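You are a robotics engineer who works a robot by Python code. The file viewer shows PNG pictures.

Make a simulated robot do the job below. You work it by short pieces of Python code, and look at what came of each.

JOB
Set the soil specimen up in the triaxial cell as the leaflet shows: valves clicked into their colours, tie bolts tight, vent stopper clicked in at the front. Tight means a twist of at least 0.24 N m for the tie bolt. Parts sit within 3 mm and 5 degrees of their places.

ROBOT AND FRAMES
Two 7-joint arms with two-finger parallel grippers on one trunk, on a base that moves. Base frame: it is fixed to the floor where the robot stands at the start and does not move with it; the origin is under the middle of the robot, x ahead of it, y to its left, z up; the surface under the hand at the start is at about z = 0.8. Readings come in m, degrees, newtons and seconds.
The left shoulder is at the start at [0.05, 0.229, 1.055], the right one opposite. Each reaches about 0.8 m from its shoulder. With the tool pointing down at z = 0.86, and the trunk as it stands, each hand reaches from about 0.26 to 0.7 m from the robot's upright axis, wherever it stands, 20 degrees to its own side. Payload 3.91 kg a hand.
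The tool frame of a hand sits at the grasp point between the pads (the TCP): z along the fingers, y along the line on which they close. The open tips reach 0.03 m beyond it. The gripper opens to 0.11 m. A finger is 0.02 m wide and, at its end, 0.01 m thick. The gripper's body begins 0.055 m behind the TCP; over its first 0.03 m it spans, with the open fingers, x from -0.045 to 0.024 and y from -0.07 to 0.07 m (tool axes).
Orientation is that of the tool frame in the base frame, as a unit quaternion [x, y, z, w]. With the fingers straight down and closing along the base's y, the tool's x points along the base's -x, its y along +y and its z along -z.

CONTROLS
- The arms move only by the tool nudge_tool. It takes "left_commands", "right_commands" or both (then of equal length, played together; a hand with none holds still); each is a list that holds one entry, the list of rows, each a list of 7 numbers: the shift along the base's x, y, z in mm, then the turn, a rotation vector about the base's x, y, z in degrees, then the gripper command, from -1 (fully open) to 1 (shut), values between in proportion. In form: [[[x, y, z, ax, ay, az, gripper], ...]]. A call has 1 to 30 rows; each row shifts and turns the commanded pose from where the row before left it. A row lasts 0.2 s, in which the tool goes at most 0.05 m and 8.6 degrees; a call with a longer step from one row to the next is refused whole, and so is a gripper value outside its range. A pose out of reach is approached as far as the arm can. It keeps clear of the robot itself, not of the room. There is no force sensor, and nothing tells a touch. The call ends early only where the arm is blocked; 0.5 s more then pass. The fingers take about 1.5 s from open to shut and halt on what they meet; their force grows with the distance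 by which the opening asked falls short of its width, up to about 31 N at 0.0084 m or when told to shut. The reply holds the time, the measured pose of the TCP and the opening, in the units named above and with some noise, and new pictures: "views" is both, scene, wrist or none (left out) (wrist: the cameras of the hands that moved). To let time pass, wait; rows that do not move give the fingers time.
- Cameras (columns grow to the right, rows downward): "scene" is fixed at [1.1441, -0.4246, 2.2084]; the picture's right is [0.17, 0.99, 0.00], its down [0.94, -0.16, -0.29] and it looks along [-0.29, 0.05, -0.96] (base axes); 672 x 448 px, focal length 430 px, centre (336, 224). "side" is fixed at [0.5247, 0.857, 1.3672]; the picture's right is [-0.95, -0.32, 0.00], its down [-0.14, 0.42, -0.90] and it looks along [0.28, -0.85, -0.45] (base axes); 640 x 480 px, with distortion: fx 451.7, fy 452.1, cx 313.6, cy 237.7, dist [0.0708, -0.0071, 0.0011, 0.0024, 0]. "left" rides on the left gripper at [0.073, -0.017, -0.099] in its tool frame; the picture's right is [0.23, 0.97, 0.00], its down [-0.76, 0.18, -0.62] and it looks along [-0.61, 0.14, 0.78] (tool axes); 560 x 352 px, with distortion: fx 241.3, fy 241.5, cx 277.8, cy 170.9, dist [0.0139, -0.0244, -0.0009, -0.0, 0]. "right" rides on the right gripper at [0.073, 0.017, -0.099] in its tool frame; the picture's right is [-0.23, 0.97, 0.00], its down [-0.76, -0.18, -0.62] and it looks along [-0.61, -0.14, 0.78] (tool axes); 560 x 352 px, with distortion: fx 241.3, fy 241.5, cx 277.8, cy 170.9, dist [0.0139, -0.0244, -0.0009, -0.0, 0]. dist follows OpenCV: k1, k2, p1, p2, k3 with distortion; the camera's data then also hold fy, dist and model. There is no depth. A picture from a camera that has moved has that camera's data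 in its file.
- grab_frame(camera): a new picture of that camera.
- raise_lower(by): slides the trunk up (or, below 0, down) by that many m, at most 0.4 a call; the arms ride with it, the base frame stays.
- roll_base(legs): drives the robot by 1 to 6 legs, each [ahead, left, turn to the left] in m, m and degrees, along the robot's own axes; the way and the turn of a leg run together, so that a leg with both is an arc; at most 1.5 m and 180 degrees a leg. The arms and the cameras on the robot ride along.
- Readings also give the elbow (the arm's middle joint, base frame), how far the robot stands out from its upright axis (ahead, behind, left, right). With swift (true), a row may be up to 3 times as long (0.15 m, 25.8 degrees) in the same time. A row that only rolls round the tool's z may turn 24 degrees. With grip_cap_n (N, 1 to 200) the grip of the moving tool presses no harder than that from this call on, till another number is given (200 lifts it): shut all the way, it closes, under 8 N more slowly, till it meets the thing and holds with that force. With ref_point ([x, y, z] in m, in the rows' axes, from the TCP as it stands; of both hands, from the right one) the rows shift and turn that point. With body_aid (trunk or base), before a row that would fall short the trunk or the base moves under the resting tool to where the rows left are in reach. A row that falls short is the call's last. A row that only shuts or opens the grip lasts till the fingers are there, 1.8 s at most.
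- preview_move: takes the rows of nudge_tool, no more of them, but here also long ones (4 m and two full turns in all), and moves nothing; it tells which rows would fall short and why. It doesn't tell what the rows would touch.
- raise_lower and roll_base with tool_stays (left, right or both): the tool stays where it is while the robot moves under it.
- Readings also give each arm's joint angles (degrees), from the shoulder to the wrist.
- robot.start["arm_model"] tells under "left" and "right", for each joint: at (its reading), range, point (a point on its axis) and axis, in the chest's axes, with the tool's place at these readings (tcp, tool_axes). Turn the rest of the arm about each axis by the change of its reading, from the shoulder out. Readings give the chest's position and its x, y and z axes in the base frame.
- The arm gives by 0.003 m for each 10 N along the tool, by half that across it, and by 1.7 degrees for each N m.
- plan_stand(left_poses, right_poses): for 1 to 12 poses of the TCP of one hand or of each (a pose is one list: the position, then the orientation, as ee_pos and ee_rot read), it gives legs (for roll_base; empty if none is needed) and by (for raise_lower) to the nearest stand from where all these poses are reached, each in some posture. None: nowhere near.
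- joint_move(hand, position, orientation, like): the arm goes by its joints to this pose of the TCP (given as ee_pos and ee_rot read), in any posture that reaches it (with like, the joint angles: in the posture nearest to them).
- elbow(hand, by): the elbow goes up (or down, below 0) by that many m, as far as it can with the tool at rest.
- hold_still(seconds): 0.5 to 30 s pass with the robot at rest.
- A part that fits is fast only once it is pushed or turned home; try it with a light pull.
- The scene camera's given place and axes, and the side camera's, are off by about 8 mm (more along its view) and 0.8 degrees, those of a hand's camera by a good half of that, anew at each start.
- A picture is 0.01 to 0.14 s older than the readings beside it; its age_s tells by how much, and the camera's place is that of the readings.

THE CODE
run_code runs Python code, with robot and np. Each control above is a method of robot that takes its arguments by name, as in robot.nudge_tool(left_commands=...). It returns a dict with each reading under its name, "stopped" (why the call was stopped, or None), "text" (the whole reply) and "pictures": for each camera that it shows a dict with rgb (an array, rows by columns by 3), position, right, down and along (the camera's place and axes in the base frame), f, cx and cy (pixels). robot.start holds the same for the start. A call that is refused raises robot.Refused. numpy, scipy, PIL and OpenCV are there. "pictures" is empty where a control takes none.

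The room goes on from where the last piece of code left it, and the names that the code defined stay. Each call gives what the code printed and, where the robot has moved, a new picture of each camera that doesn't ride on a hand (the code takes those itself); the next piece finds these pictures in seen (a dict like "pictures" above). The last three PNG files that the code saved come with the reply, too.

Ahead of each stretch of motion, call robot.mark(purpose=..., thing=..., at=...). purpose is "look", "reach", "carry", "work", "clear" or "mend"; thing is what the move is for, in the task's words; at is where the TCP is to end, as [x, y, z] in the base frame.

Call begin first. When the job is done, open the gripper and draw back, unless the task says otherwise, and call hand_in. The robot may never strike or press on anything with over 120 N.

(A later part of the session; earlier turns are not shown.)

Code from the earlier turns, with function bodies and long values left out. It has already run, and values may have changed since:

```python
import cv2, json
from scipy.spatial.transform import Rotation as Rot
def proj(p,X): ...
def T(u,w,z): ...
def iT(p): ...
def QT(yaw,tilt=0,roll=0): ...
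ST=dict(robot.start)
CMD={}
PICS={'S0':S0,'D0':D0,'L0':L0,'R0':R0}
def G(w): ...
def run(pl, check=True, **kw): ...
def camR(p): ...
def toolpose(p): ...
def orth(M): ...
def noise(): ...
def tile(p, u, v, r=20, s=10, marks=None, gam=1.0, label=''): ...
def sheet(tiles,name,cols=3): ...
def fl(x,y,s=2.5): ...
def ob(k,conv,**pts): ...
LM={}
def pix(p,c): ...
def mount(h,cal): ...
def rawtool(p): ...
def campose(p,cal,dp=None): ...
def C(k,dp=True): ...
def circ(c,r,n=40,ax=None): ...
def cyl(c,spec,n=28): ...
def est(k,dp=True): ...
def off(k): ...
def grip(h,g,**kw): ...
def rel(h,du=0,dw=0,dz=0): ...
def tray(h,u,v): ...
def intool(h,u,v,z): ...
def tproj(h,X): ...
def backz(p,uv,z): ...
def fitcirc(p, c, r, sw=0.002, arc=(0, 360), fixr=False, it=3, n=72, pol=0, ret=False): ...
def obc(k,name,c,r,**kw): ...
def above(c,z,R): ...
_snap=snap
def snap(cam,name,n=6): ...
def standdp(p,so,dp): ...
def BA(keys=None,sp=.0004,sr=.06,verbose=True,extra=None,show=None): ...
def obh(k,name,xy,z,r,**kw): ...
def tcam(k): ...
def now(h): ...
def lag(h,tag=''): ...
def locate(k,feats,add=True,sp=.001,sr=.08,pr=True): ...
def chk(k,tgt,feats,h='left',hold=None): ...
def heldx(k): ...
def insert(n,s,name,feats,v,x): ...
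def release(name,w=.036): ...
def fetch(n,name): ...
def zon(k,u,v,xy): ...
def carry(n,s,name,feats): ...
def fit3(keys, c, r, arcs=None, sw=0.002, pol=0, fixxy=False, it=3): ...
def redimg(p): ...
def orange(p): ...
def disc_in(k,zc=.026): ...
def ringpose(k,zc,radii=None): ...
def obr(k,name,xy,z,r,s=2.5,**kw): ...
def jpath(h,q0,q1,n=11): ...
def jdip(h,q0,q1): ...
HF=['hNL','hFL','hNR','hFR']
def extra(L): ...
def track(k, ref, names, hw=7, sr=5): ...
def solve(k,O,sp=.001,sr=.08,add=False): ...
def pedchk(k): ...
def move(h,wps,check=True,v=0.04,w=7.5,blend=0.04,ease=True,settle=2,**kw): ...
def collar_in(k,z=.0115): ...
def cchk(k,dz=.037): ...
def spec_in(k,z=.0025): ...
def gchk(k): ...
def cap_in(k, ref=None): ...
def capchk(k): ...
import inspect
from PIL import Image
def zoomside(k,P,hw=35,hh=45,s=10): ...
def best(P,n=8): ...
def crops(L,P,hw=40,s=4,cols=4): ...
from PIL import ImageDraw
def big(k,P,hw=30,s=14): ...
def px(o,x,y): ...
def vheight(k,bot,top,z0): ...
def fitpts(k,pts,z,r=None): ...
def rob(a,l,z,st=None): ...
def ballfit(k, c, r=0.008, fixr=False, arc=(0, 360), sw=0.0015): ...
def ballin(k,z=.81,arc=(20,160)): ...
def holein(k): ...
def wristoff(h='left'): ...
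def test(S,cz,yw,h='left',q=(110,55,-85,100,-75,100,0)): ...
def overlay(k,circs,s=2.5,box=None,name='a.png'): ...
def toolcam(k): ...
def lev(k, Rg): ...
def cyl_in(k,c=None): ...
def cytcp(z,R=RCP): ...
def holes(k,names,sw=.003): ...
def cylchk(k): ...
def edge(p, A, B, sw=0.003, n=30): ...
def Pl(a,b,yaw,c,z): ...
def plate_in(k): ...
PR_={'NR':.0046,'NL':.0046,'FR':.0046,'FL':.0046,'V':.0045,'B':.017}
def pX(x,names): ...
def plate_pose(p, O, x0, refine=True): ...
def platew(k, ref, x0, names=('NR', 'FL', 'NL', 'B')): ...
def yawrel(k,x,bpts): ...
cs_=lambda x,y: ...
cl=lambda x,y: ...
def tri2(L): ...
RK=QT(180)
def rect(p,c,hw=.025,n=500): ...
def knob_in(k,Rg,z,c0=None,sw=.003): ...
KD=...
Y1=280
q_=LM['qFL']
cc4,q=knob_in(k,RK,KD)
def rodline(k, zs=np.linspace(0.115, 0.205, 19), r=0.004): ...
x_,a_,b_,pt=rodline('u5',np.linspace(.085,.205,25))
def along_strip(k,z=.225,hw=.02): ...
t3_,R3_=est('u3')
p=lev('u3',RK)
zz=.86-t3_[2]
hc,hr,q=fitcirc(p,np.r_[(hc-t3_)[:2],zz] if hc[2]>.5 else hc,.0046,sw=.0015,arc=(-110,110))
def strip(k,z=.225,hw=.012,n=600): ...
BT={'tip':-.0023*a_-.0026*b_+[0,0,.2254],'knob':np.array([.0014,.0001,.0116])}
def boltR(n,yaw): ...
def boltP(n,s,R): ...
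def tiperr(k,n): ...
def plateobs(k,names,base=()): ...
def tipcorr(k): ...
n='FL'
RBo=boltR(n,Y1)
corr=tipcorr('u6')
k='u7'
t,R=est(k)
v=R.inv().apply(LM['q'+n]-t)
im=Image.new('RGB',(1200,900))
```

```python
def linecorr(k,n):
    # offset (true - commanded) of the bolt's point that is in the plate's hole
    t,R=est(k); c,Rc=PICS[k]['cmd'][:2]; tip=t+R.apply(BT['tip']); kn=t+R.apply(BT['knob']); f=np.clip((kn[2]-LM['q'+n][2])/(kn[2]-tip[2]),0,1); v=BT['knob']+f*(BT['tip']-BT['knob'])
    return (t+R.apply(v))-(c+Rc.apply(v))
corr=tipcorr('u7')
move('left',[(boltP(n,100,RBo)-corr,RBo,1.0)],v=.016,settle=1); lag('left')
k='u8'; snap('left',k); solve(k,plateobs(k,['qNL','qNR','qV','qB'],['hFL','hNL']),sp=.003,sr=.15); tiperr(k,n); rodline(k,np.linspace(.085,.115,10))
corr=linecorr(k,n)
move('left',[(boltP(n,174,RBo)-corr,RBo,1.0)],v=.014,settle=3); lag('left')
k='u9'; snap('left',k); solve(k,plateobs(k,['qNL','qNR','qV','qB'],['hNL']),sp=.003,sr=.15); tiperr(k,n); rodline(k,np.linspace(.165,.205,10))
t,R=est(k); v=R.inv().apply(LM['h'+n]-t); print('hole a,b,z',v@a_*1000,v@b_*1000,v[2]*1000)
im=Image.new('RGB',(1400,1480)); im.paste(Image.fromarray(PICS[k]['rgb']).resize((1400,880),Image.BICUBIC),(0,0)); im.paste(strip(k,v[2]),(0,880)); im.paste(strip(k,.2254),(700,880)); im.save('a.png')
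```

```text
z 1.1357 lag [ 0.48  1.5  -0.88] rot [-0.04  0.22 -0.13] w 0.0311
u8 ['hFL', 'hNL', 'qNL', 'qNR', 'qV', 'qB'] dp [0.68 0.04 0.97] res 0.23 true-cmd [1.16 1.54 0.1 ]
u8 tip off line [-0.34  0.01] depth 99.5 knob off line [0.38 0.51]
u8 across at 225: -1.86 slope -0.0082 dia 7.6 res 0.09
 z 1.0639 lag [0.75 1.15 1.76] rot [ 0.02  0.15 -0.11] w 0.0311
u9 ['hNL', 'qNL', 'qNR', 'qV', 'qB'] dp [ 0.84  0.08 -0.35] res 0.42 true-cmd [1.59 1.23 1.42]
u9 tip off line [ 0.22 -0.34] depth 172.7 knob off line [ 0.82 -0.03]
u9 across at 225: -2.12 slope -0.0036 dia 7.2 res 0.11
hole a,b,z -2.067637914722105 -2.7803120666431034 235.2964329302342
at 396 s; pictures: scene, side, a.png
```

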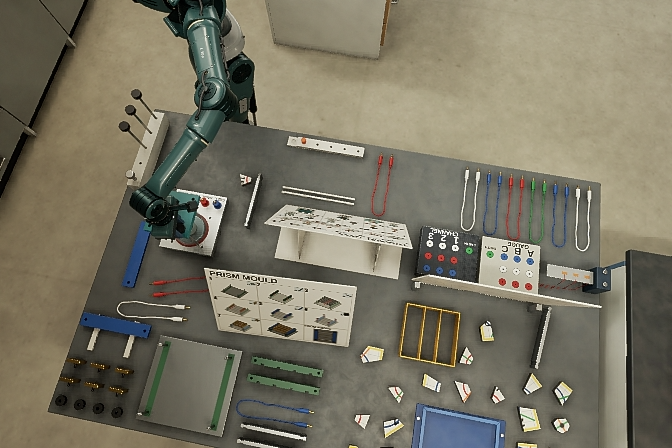

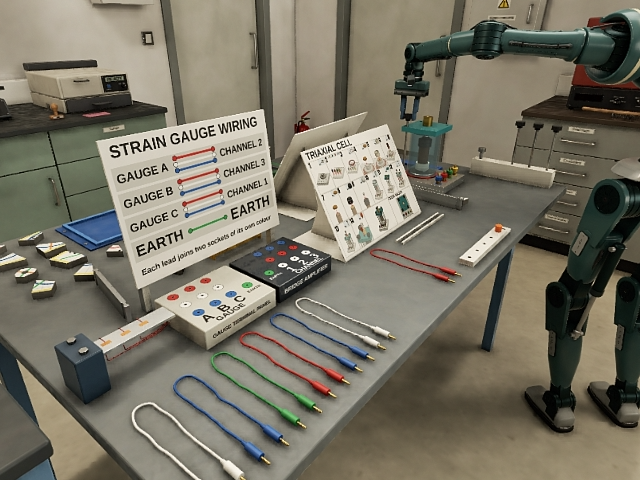

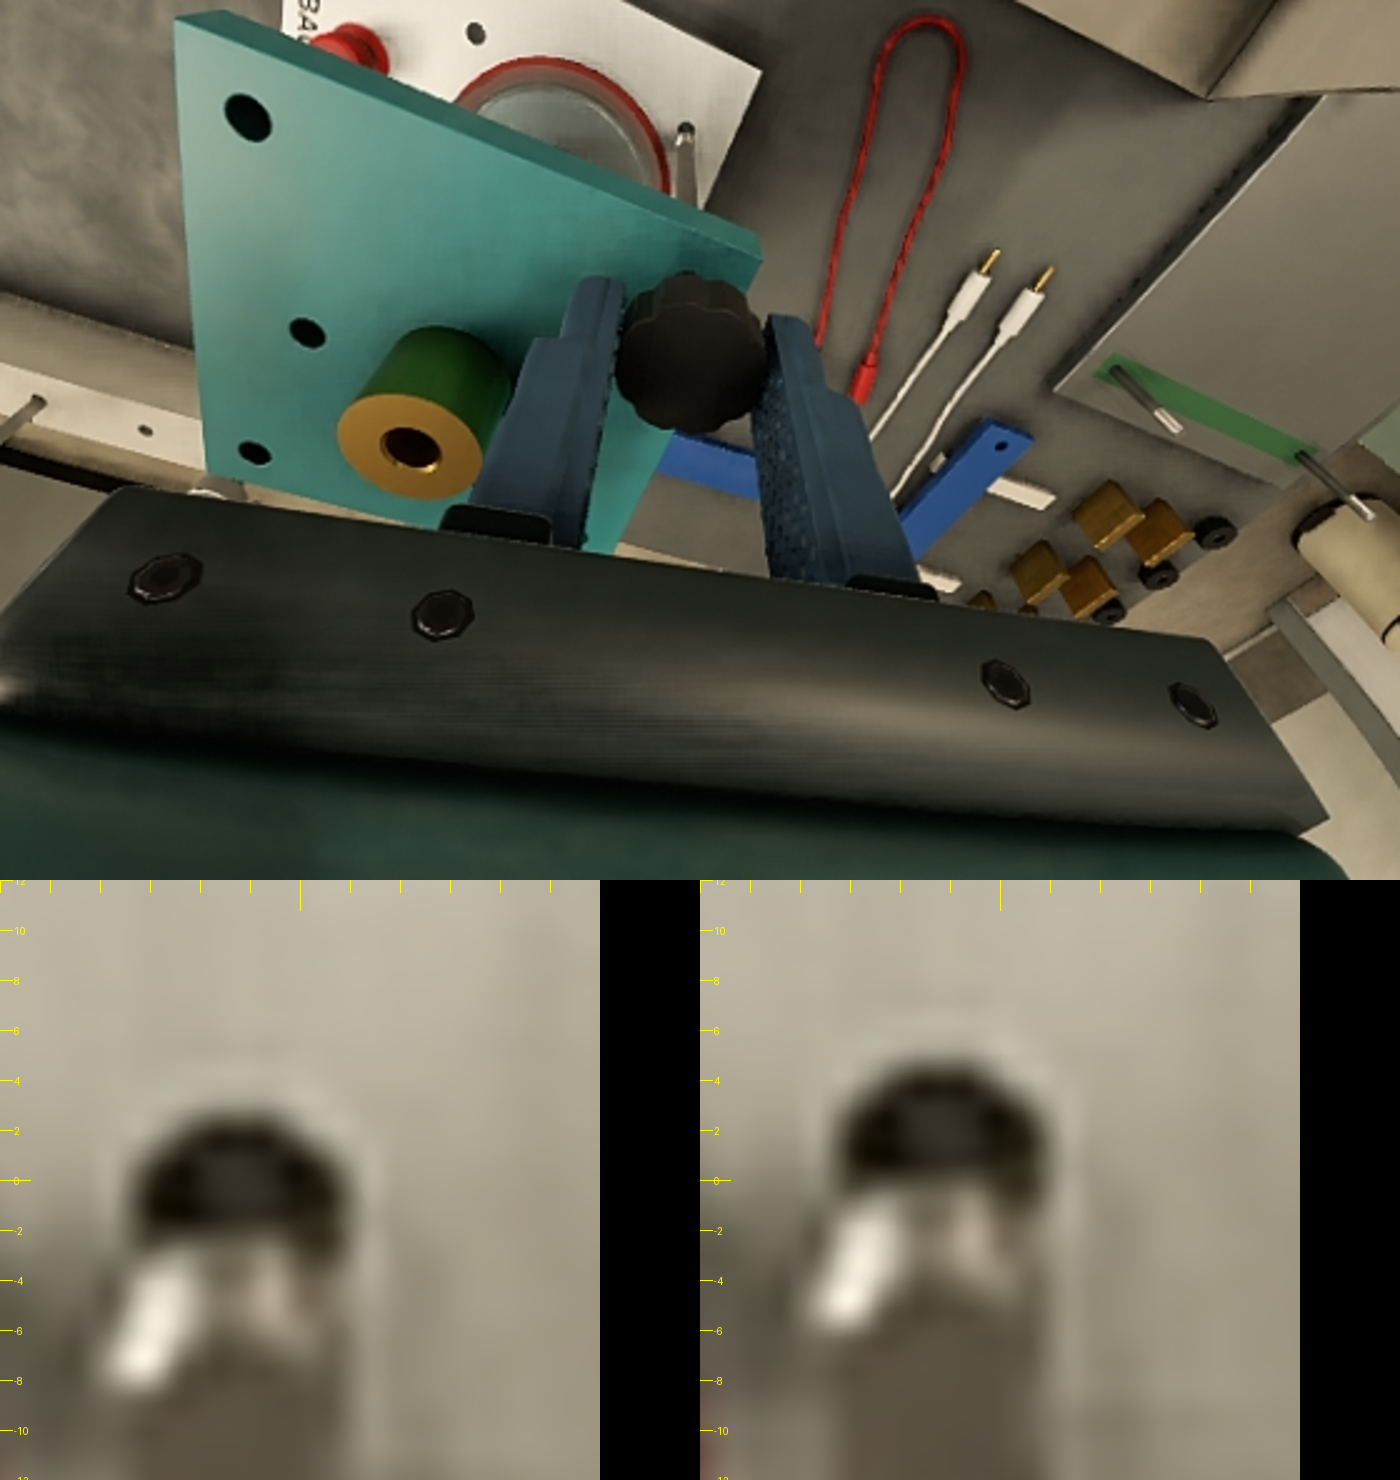

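```python
def swing(k,n,da,db):
    # turn the commanded pose about the plate's hole so that the tip moves by (da,db) mm
    t,R=est(k); d=R.apply(da*a_+db*b_)/1000; tip=t+R.apply(BT['tip']); q=LM['q'+n]; L=tip-q; rv=np.cross(L,d)/(L@L); dR=Rot.from_rotvec(rv); c,Rc=CMD['left']
    return c+(dR.apply(t-q)-(t-q)),dR*Rc
p1,R1_=swing('u9',n,1.3,.15)
move('left',[(p1+[0,0,-.007],R1_,1.0)],v=.004,settle=2); lag('left')
k='u10'; snap('left',k); solve(k,plateobs(k,['qNL','qNR','qV','qB'],['hNL']),sp=.003,sr=.15); tiperr(k,n)
t,R=est(k); v=R.inv().apply(LM['h'+n]-t); print('hole a,b,z',v@a_*1000,v@b_*1000,v[2]*1000)
im=Image.new('RGB',(1300,600)); im.paste(strip(k,v[2]),(0,0)); im.paste(strip(k,.2254),(700,0)); im.save('a.png')
```

```text
z 1.0537 lag [ 0.96  1.74 -1.42] rot [-0.03  0.15 -0.08] w 0.0311
u10 ['hNL', 'qNL', 'qNR', 'qV', 'qB'] dp [ 0.69 -0.19  2.16] res 0.53 true-cmd [1.65 1.55 0.73]
u10 tip off line [0.02 1.49] depth 180.4 knob off line [0.94 0.06]
hole a,b,z -3.728416824895992 -3.2137051811410955 227.5754326554173
at 397 s; pictures: scene, side, a.png
```

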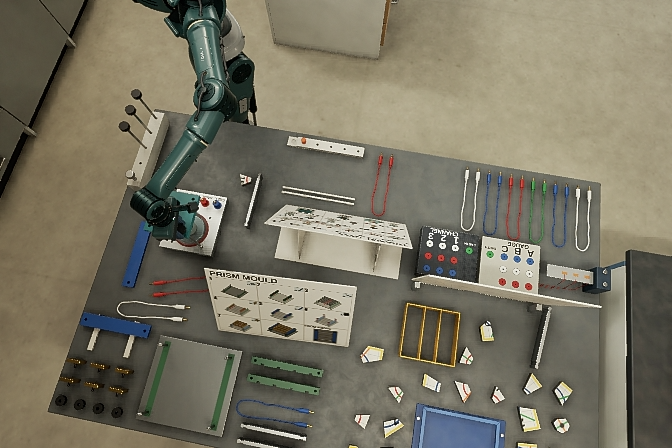

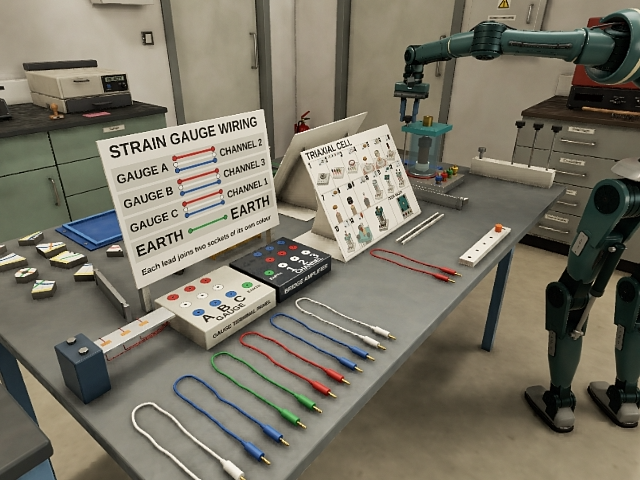

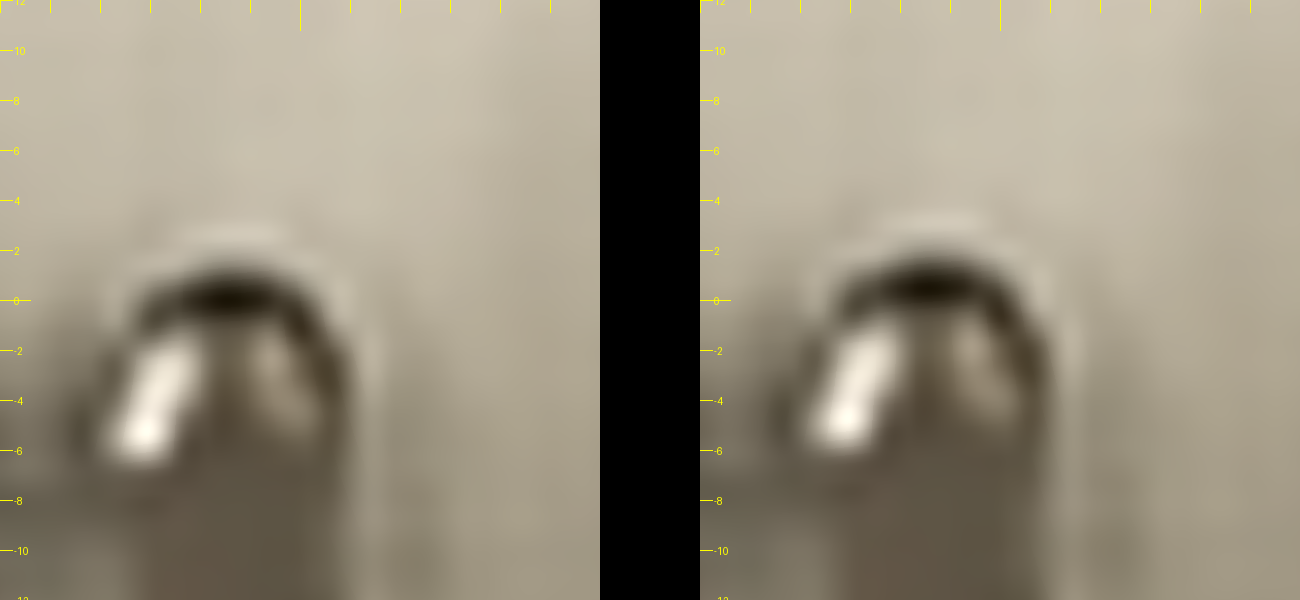

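```python
RBo=CMD['left'][1]
def bchk(k,n,pl=('qNL','qNR','qFL','qFR','qV','qB'),base=()):
    snap('left',k); O=plateobs(k,[a for a in pl if a!='q'+n and a[1:] not in DONE],[b for b in base if b[1:] not in DONE]); solve(k,O,sp=.002,sr=.12); e,s=tiperr(k,n); c,q=knob_in(k,RK,KD); print('   knob in hand',(iT(c)*1000).round(2)[:2],q,'w',ST['left_gripper_width']); return s
DONE=[]
for i,dz in enumerate((-5,-3,-3)):
    move('left',[(rel('left',0,0,dz),RBo,1.0)],v=.003,settle=2); lag('left')
    k='u1%d'%(i+1); bchk(k,n,base=['hNL'])
    if off(k)[2]>.0019: break
t,R=est(k); v=R.inv().apply(LM['h'+n]-t)
snap('side','s27'); im=Image.new('RGB',(1400,900)); im.paste(strip(k,v[2]),(0,0)); im.paste(zoomside('s27',q_+[0,0,.02],hw=15,hh=22,s=20),(700,0)); im.save('a.png')
```

```text
z 1.0484 lag [ 2.39  1.5  -1.66] rot [ 0.07  0.2  -0.01] w 0.0311
u11 ['hNL', 'qNL', 'qNR', 'qV'] dp [-0.42 -1.19  1.59] res 0.11 true-cmd [ 1.97  0.32 -0.07]
u11 tip off line [0.37 0.56] depth 186.2 knob off line [ 1.23 -1.12]
   knob in hand [ 1.16 -0.18] (0.24, 36) w 0.0311
 z 1.0482 lag [2.48 0.89 1.09] rot [-0.01  0.07 -0.16] w 0.0311
u12 ['hNL', 'qNL', 'qNR', 'qV'] dp [-0.53 -0.8   0.26] res 0.17 true-cmd [1.95 0.09 1.35]
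u12 tip off line [ 0.92 -0.08] depth 187.8 knob off line [ 1.23 -1.35]
   knob in hand [ 1.17 -0.17] (0.29, 35) w 0.0311
 z 1.0482 lag [2.46 0.86 4.11] rot [-0.01  0.03 -0.15] w 0.0311
u13 ['hNL', 'qNL', 'qNR', 'qV'] dp [-0.55 -0.8   0.22] res 0.17 true-cmd [1.92 0.06 4.33]
u13 tip off line [ 1.   -0.09] depth 187.8 knob off line [ 1.21 -1.38]
   knob in hand [ 1.19 -0.18] (0.28, 34) w 0.0311
at 399 s; pictures: scene, side, a.png
```

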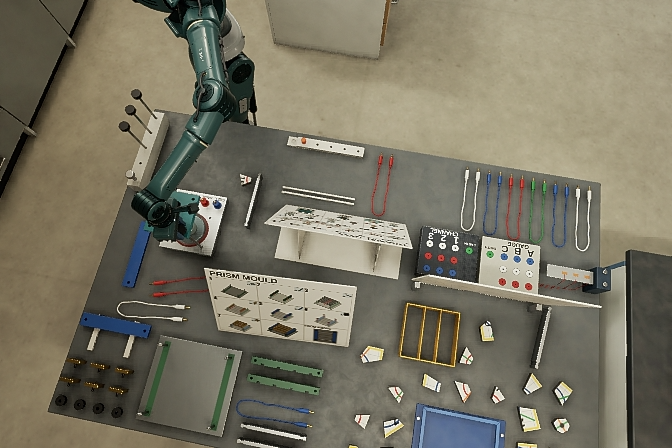

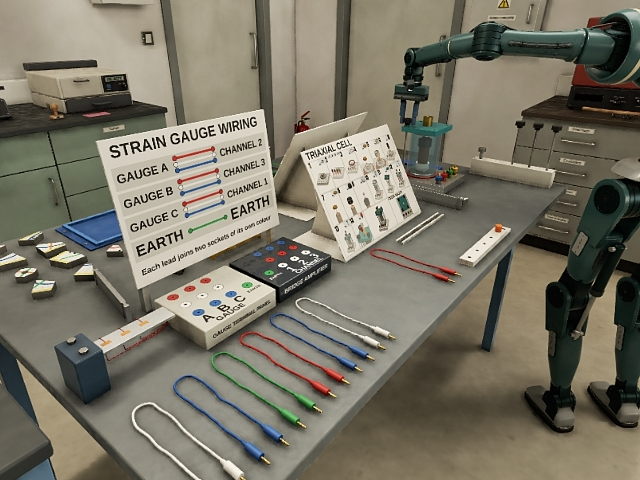

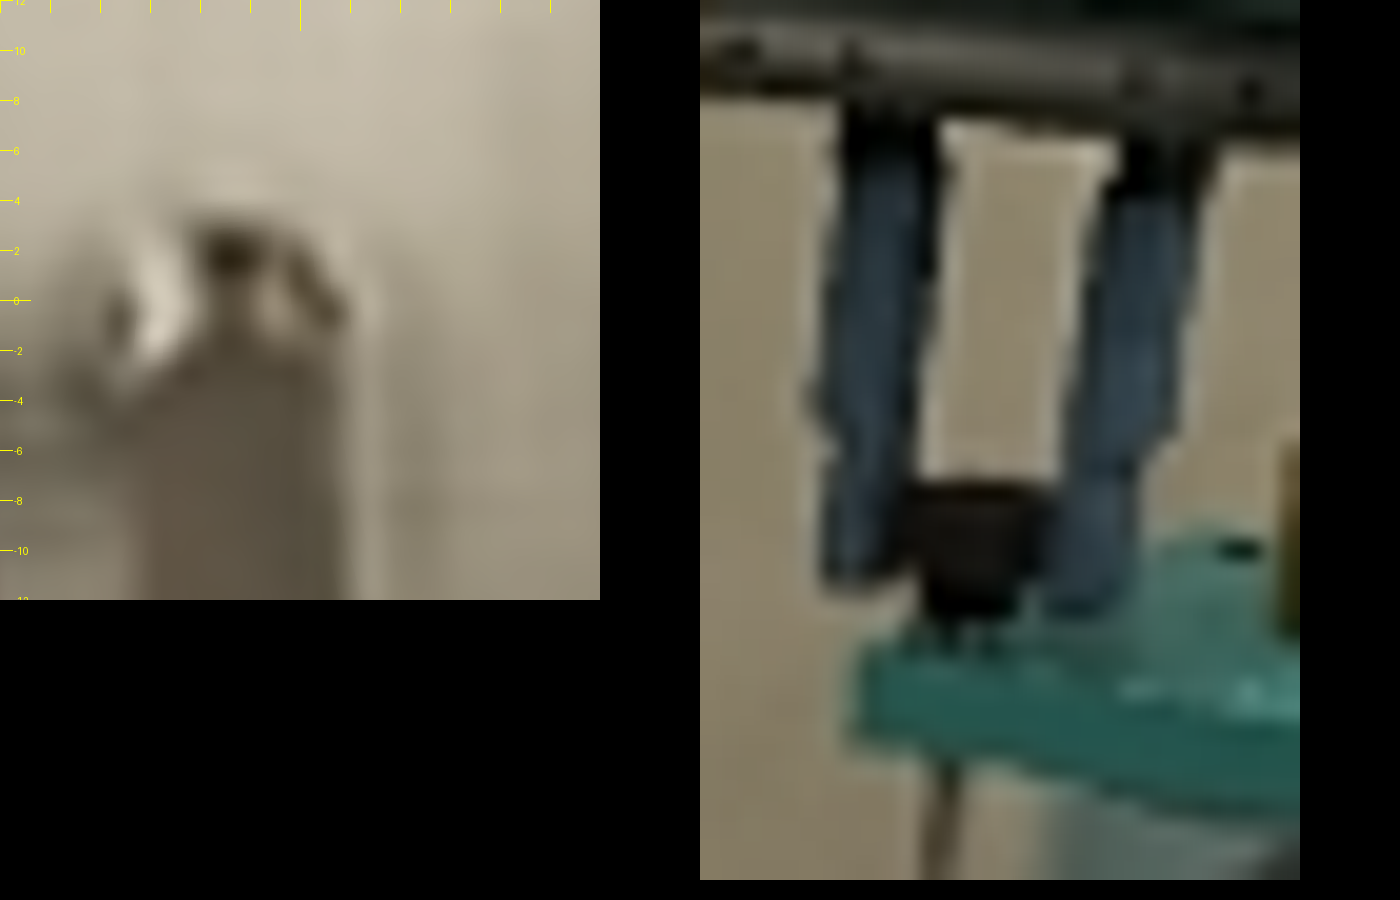

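```python
BT['knob']=np.array([.0012,.0002,.0116])
def screwrows(n,deg,dz=0,shift=(0,0),step=8.4,g=1.0,settle=2):
    c,Rc=CMD['left']; ax=LM['q'+n]-LM['h'+n]; ax/=np.linalg.norm(ax); piv=c+Rc.apply(BT['knob']); N=int(np.ceil(abs(deg)/step)); rows=[]; pp,RR=c,Rc
    for i in range(1,N+1):
        dR=Rot.from_rotvec(ax*np.radians(-deg*i/N)); Rn=dR*Rc; pn=piv+T(*shift,0)/1000*min(1,i/3)+[0,0,dz/1000*i/N]-Rn.apply(BT['knob'])
        rows.append([float(x) for x in (*((pn-pp)*1000),*(Rn*RR.inv()).as_rotvec(degrees=True),g)]); pp,RR=pn,Rn
    return rows+[[0,0,0,0,0,0,g]]*settle,(pp,RR,g)
def screw(n,deg,dz=0,shift=(0,0),check=True,**kw):
    k2={a:kw.pop(a) for a in ('step','g','settle') if a in kw}
    return run({'left':screwrows(n,deg,dz,shift,**k2)},check,**kw)
def yawlag(m=8):
    Z=[];Y=[]
    for i in range(m):
        r=robot.grab_frame(camera='left'); 
        R=Rot.from_quat(r['left_ee_rot']); Y.append(iT((R*CMD['left'][1].inv()).as_rotvec(degrees=True))); Z.append(iT(np.array(r['left_ee_pos'])-CMD['left'][0])*1000)
    print('   z %.4f'%(CMD['left'][0][2]+np.mean(Z,0)[2]/1000),'lag',np.mean(Z,0).round(2),'rot lag',np.mean(Y,0).round(2),'sd',np.std(Y,0).round(2)[2],'j7',ST['left_joint angles'][6]); return np.mean(Y,0)[2],np.mean(Z,0)[2]
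def knobview(k,n_=400): return Image.fromarray(np.clip(rect(lev(k,RK),RK.apply(BT['knob']),hw=.024,n=n_).astype(float)**.7*6,0,255).astype(np.uint8))
yawlag()
robot.mark(purpose='work',thing='tie bolt 1',at=list(CMD['left'][0]))
move('left',[(rel('left',-.6,.8,1.8),RBo,1.0)],v=.003,settle=0)
screw(n,90,dz=-.8); yawlag(); bchk('u14',n,base=HF)
im=Image.new('RGB',(1400,1280)); im.paste(Image.fromarray(PICS['u14']['rgb']).resize((1400,880),Image.BICUBIC),(0,0)); im.paste(knobview('u13'),(0,880)); im.paste(knobview('u14'),(400,880)); im.save('a.png')
```

```text
Traceback (most recent call last):
  File "code167", line 18, in <module>
    yawlag()
    ~~~~~~^^
  File "code167", line 15, in yawlag
    R=Rot.from_quat(r['left_ee_rot']); Y.append(iT((R*CMD['left'][1].inv()).as_rotvec(degrees=True))); Z.append(iT(np.array(r['left_ee_pos'])-CMD['left'][0])*1000)
                    ~^^^^^^^^^^^^^^^
KeyError: 'left_ee_rot'
at 399 s; pictures: none, as the robot has not moved
```

```python
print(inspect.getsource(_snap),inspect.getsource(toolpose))
for i in range(4):
    r=robot.grab_frame(camera='left'); p=r['pictures']['left']; print(list(r),np.round(p['position'],5),np.round(p['right'],5))
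```

```text
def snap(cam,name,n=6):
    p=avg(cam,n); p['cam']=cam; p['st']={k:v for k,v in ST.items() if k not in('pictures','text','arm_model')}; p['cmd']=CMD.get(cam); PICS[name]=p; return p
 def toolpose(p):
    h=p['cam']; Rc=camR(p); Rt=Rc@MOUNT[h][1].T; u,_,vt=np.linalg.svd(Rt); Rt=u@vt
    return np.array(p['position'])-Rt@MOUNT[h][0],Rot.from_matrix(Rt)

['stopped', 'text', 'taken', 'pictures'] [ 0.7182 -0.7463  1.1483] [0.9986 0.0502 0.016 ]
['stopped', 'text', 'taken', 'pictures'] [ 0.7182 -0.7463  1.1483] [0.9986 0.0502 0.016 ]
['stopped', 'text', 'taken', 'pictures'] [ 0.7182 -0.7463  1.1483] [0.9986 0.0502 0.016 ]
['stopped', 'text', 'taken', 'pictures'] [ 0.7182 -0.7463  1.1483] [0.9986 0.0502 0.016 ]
at 399 s; pictures: none, as the robot has not moved
```

```python
robot.mark(purpose='work',thing='tie bolt 1',at=list(CMD['left'][0]))
move('left',[(rel('left',-.6,.8,1.8),RBo,1.0)],v=.003,settle=0); lag('left')
screw(n,90,dz=-.8); lag('left'); print(ST['left_joint angles']); bchk('u14',n,base=HF)
im=Image.new('RGB',(1400,1280)); im.paste(Image.fromarray(PICS['u14']['rgb']).resize((1400,880),Image.BICUBIC),(0,0)); im.paste(knobview('u13'),(0,880)); im.paste(knobview('u14'),(400,880)); im.save('a.png')
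```

```text
z 1.0482 lag [2.99 0.11 2.33] rot [-0.02  0.04 -0.17] w 0.0311
 z 1.0464 lag [ 1.96 -1.06  1.31] rot [-0.33 -0.13  0.12] w 0.0312
[99.9, 75.4, -113.4, 59.9, -80.8, 77.1, 37.2]
  skip hNL (0.27, 29) 5.06
  skip hNR (0.41, 28) 6.11
u14 ['hFL', 'hFR', 'qFR'] dp [-0.51 -0.07  0.19] res 0.05 true-cmd [ 1.45 -1.13  1.5 ]
u14 tip off line [ 2.43 -2.6 ] depth 189.6 knob off line [ 0.28 -1.98]
   knob in hand [ 1.11 -0.19] (0.34, 30) w 0.0312
at 403 s; pictures: scene, side, a.png
```

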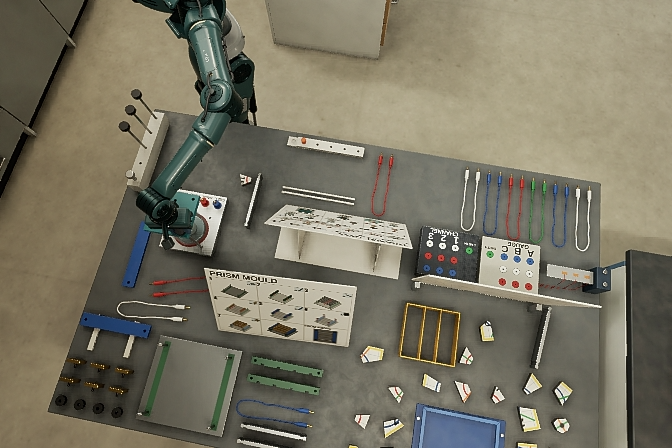

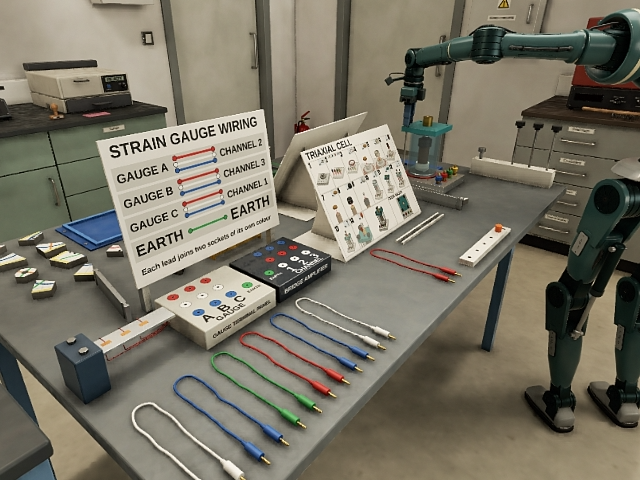

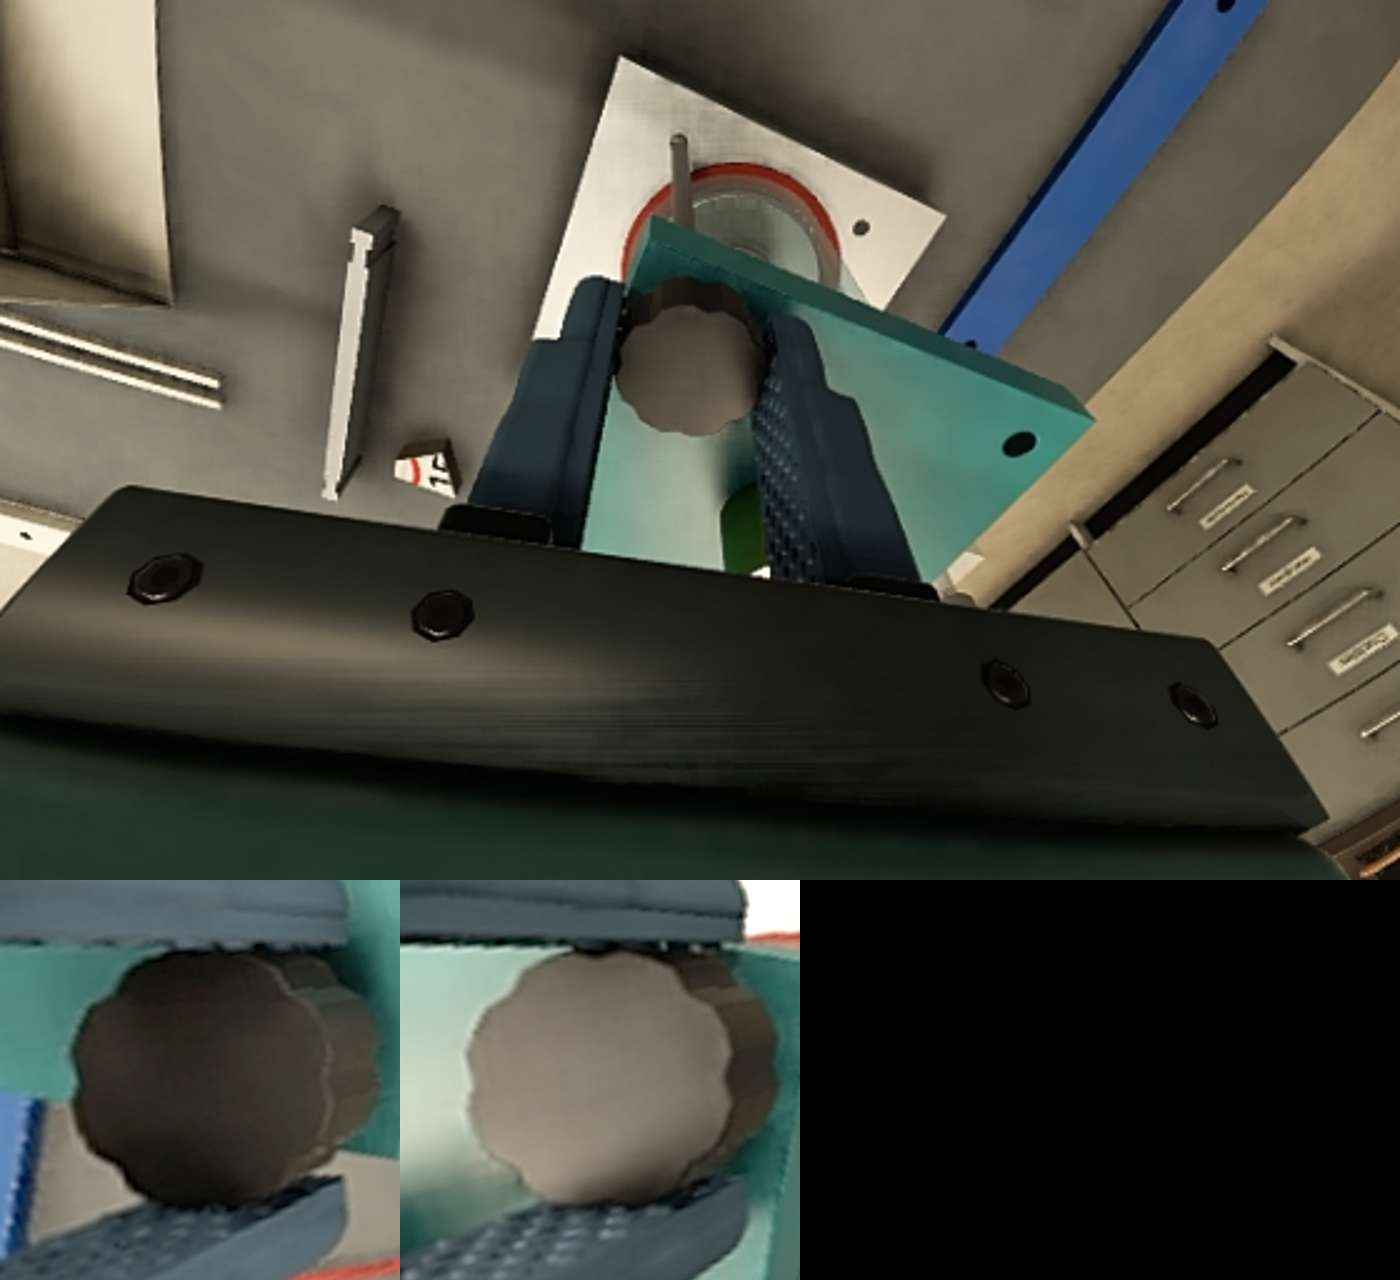

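```python
screw(n,100,dz=-1.8,shift=(-.2,1.3)); lag('left'); print(ST['left_joint angles']); bchk('u15',n,base=['hNL','hNR','hFR'])
im=Image.new('RGB',(1400,1280)); im.paste(Image.fromarray(PICS['u15']['rgb']).resize((1400,880),Image.BICUBIC),(0,0)); im.paste(knobview('u14'),(0,880)); im.paste(knobview('u15'),(400,880))
snap('side','s28'); im.paste(zoomside('s28',q_+[0,0,.01],hw=15,hh=10,s=20),(800,880)); im.save('a.png')
```

```text
z 1.0457 lag [ 2.04 -1.47  2.48] rot [-0.37 -0.23  0.11] w 0.0311
[100.2, 74.0, -115.2, 56.0, -76.7, 77.9, -66.0]
  skip hNL (0.23, 26) 4.6
u15 ['qNL', 'qB'] dp [0.09 1.33 0.58] res 0.23 true-cmd [ 2.12 -0.13  3.07]
u15 tip off line [ 1.53 -2.83] depth 189.8 knob off line [0.76 0.31]
   knob in hand [ 1.65 -0.14] (0.33, 31) w 0.0311
at 406 s; pictures: scene, side, a.png
```

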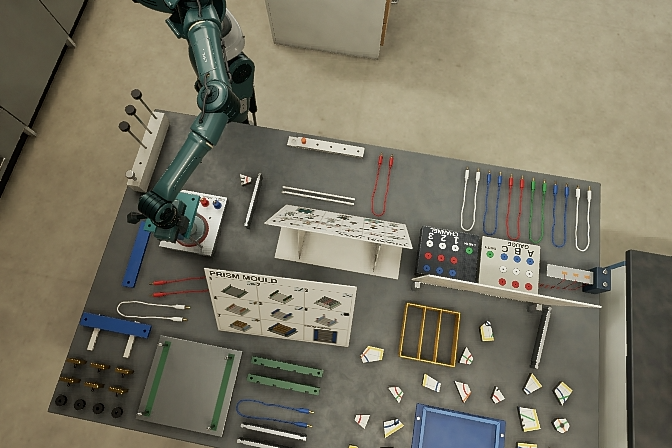

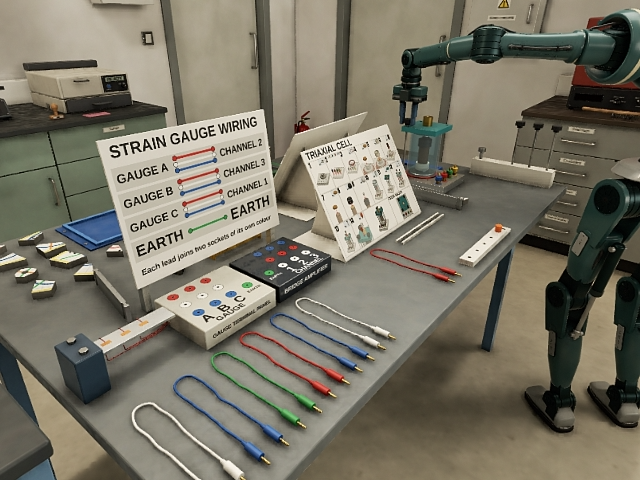

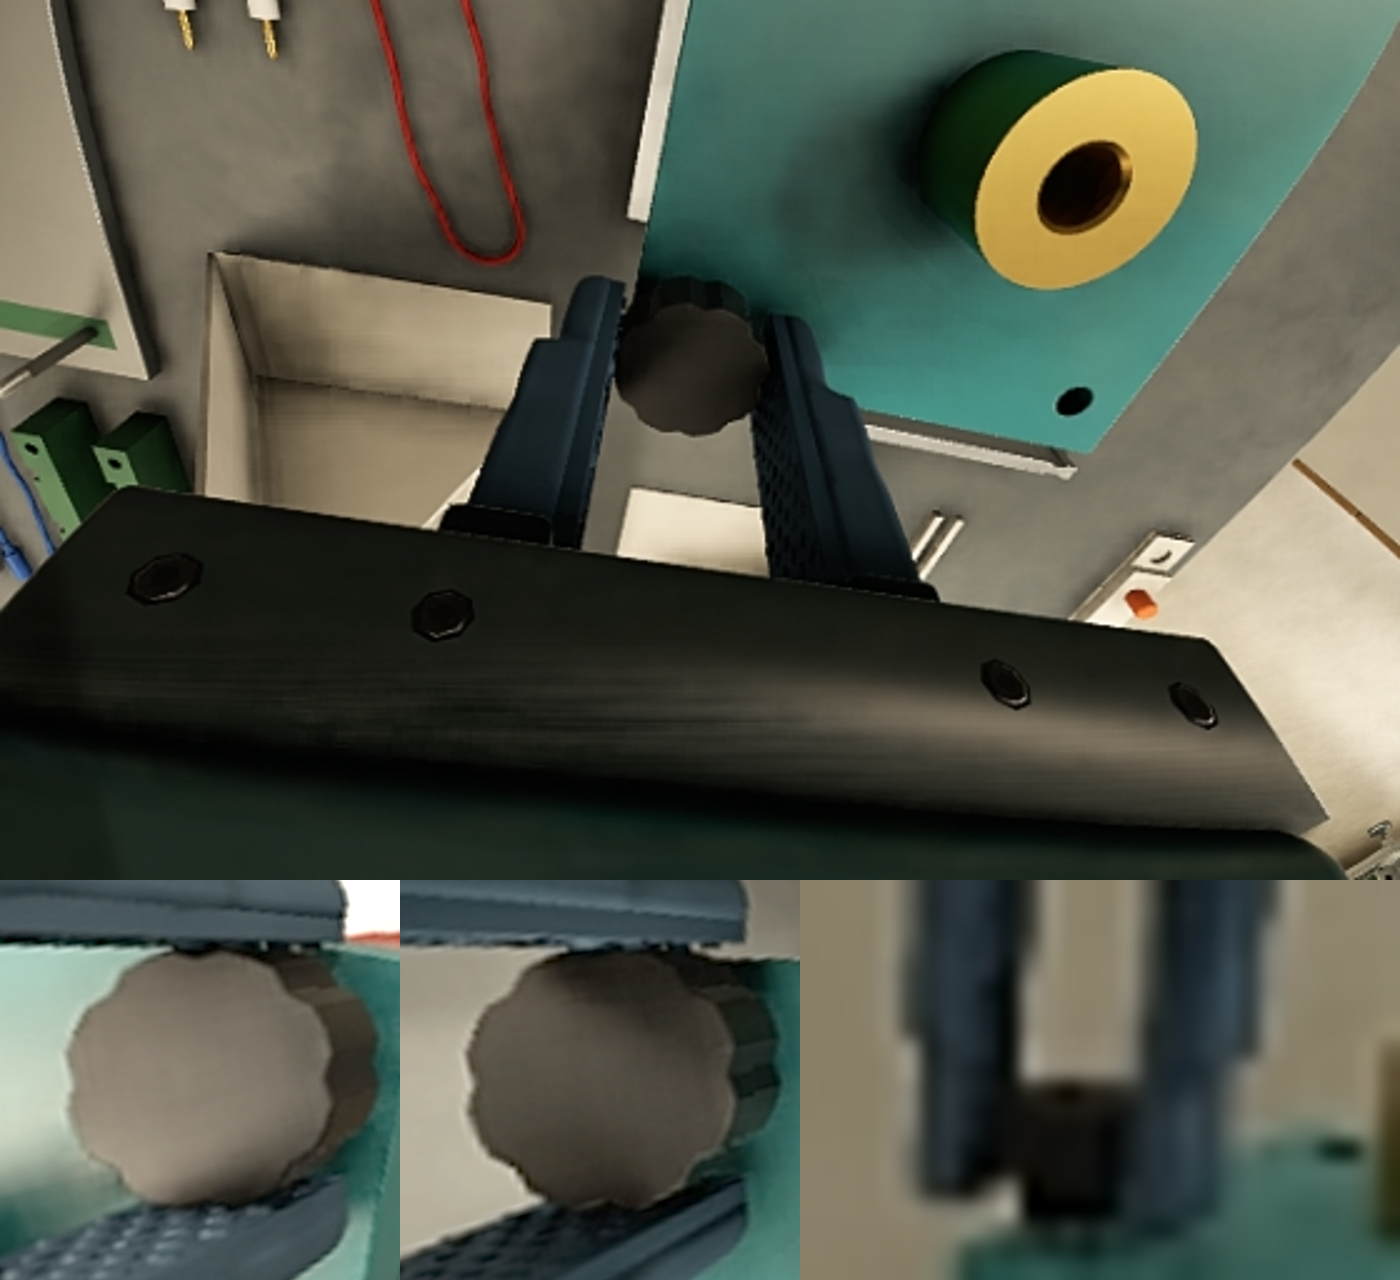

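```python
screw(n,96,dz=-.4,check='only')
screw(n,96,dz=-.4); lag('left'); print(ST['left_joint angles']); bchk('u16',n,base=['hNL','hNR','hFR'])
im=Image.new('RGB',(1400,1280)); im.paste(Image.fromarray(PICS['u16']['rgb']).resize((1400,880),Image.BICUBIC),(0,0)); im.paste(knobview('u15'),(0,880)); im.paste(knobview('u16'),(400,880))
snap('side','s29'); im.paste(zoomside('s29',q_+[0,0,.01],hw=15,hh=10,s=20),(800,880)); im.save('a.png')
```

```text
every row is in reach
 z 1.0460 lag [ 1.55 -2.1   3.13] rot [-0.29 -0.3   0.16] w 0.0311
[99.4, 72.1, -114.3, 54.3, -78.1, 80.0, -161.5]
  skip hFR (0.3, 27) 4.7
u16 ['qFR'] dp [2.2  0.9  0.26] res 0.01 true-cmd [ 3.75 -1.2   3.39]
u16 tip off line [ 1.73 -1.91] depth 189.9 knob off line [ 2.42 -0.75]
   knob in hand [ 1.16 -0.42] (0.42, 26) w 0.0311
at 408 s; pictures: scene, side, a.png
```

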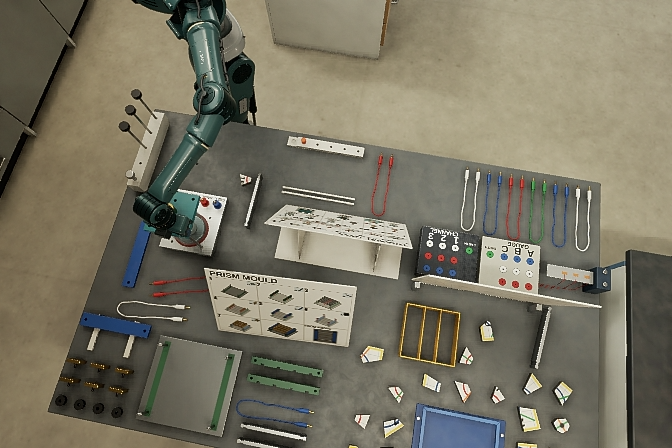

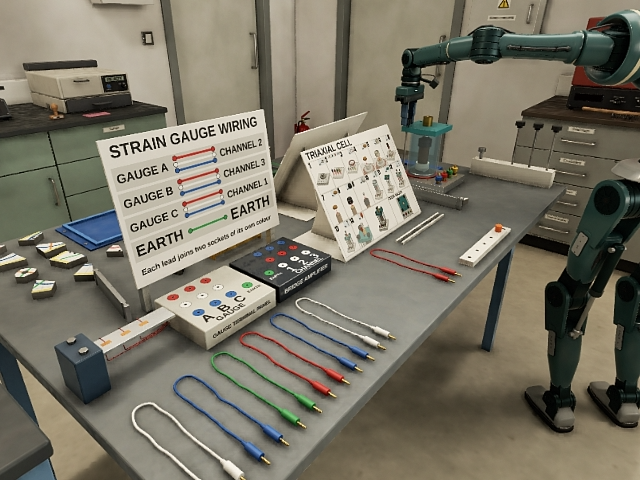

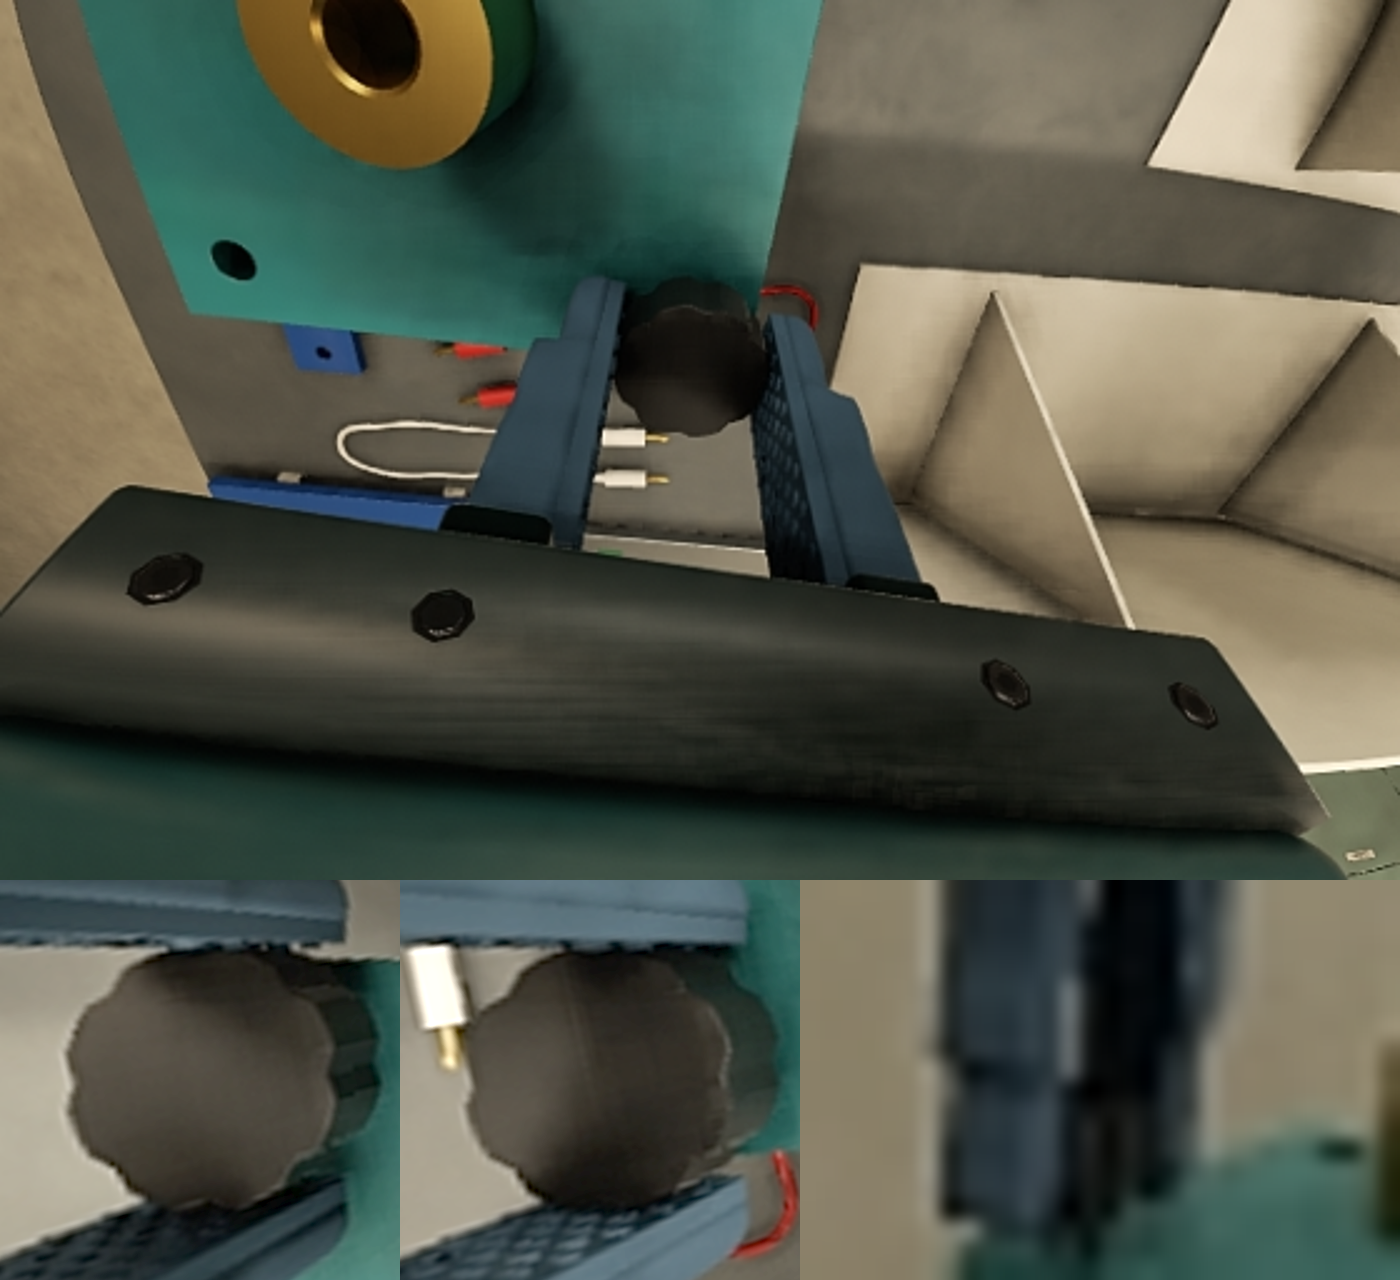

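```python
def rollrows(deg,g,step=23):
    c,Rc=CMD['left']; z=Rc.apply([0,0,1]); N=int(np.ceil(abs(deg)/step)); rv=-z*deg/N   # deg>0: counter-clockwise from above
    return [[0,0,0,*map(float,rv),g]]*N,(c,Rot.from_rotvec(np.radians(rv*N))*Rc,g)
def curyaw():
    x=iT(CMD['left'][1].apply([-1,0,0])); return np.degrees(np.arctan2(x[1],x[0]))
print(curyaw())
y0=curyaw(); ax_=boltP(n,-27,Rot.identity())+BT['tip']
tg=np.r_[(ax_-T(.0019,-.0006,0))[:2],1.0475]
move('left',[(rel('left',0,0,2.5),None,G(.044))],settle=0)
move('left',[(tg,QT(y0),G(.044))],settle=1)
rows,end=rollrows(314,G(.044)); run({'left':(rows+[[0,0,0,0,0,0,G(.044)]]*3,end)}); lag('left'); print(ST['left_joint angles'],curyaw())
k='u17'; snap('left',k); solve(k,plateobs(k,['qNL','qNR','qV','qB'],['hNL']),sp=.002,sr=.12)
Image.fromarray(PICS[k]['rgb']).resize((1400,880),Image.BICUBIC).save('a.png')
snap('side','s30'); zoomside('s30',q_+[0,0,.01],hw=20,hh=15,s=20).save('b.png')
```

```text
-6.001189183789895
 z 1.0473 lag [ 0.71  2.17 -0.24] rot [0.29 0.1  0.03] w 0.0443
[103.8, 73.4, -119.6, 57.4, -77.9, 78.6, 153.8] -52.00118918378989
u17 ['qNR', 'qV', 'qB'] dp [-0.17 -1.24 -0.09] res 0.25 true-cmd [ 0.53  0.92 -0.32]
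at 413 s; pictures: scene, side, a.png, b.png
```

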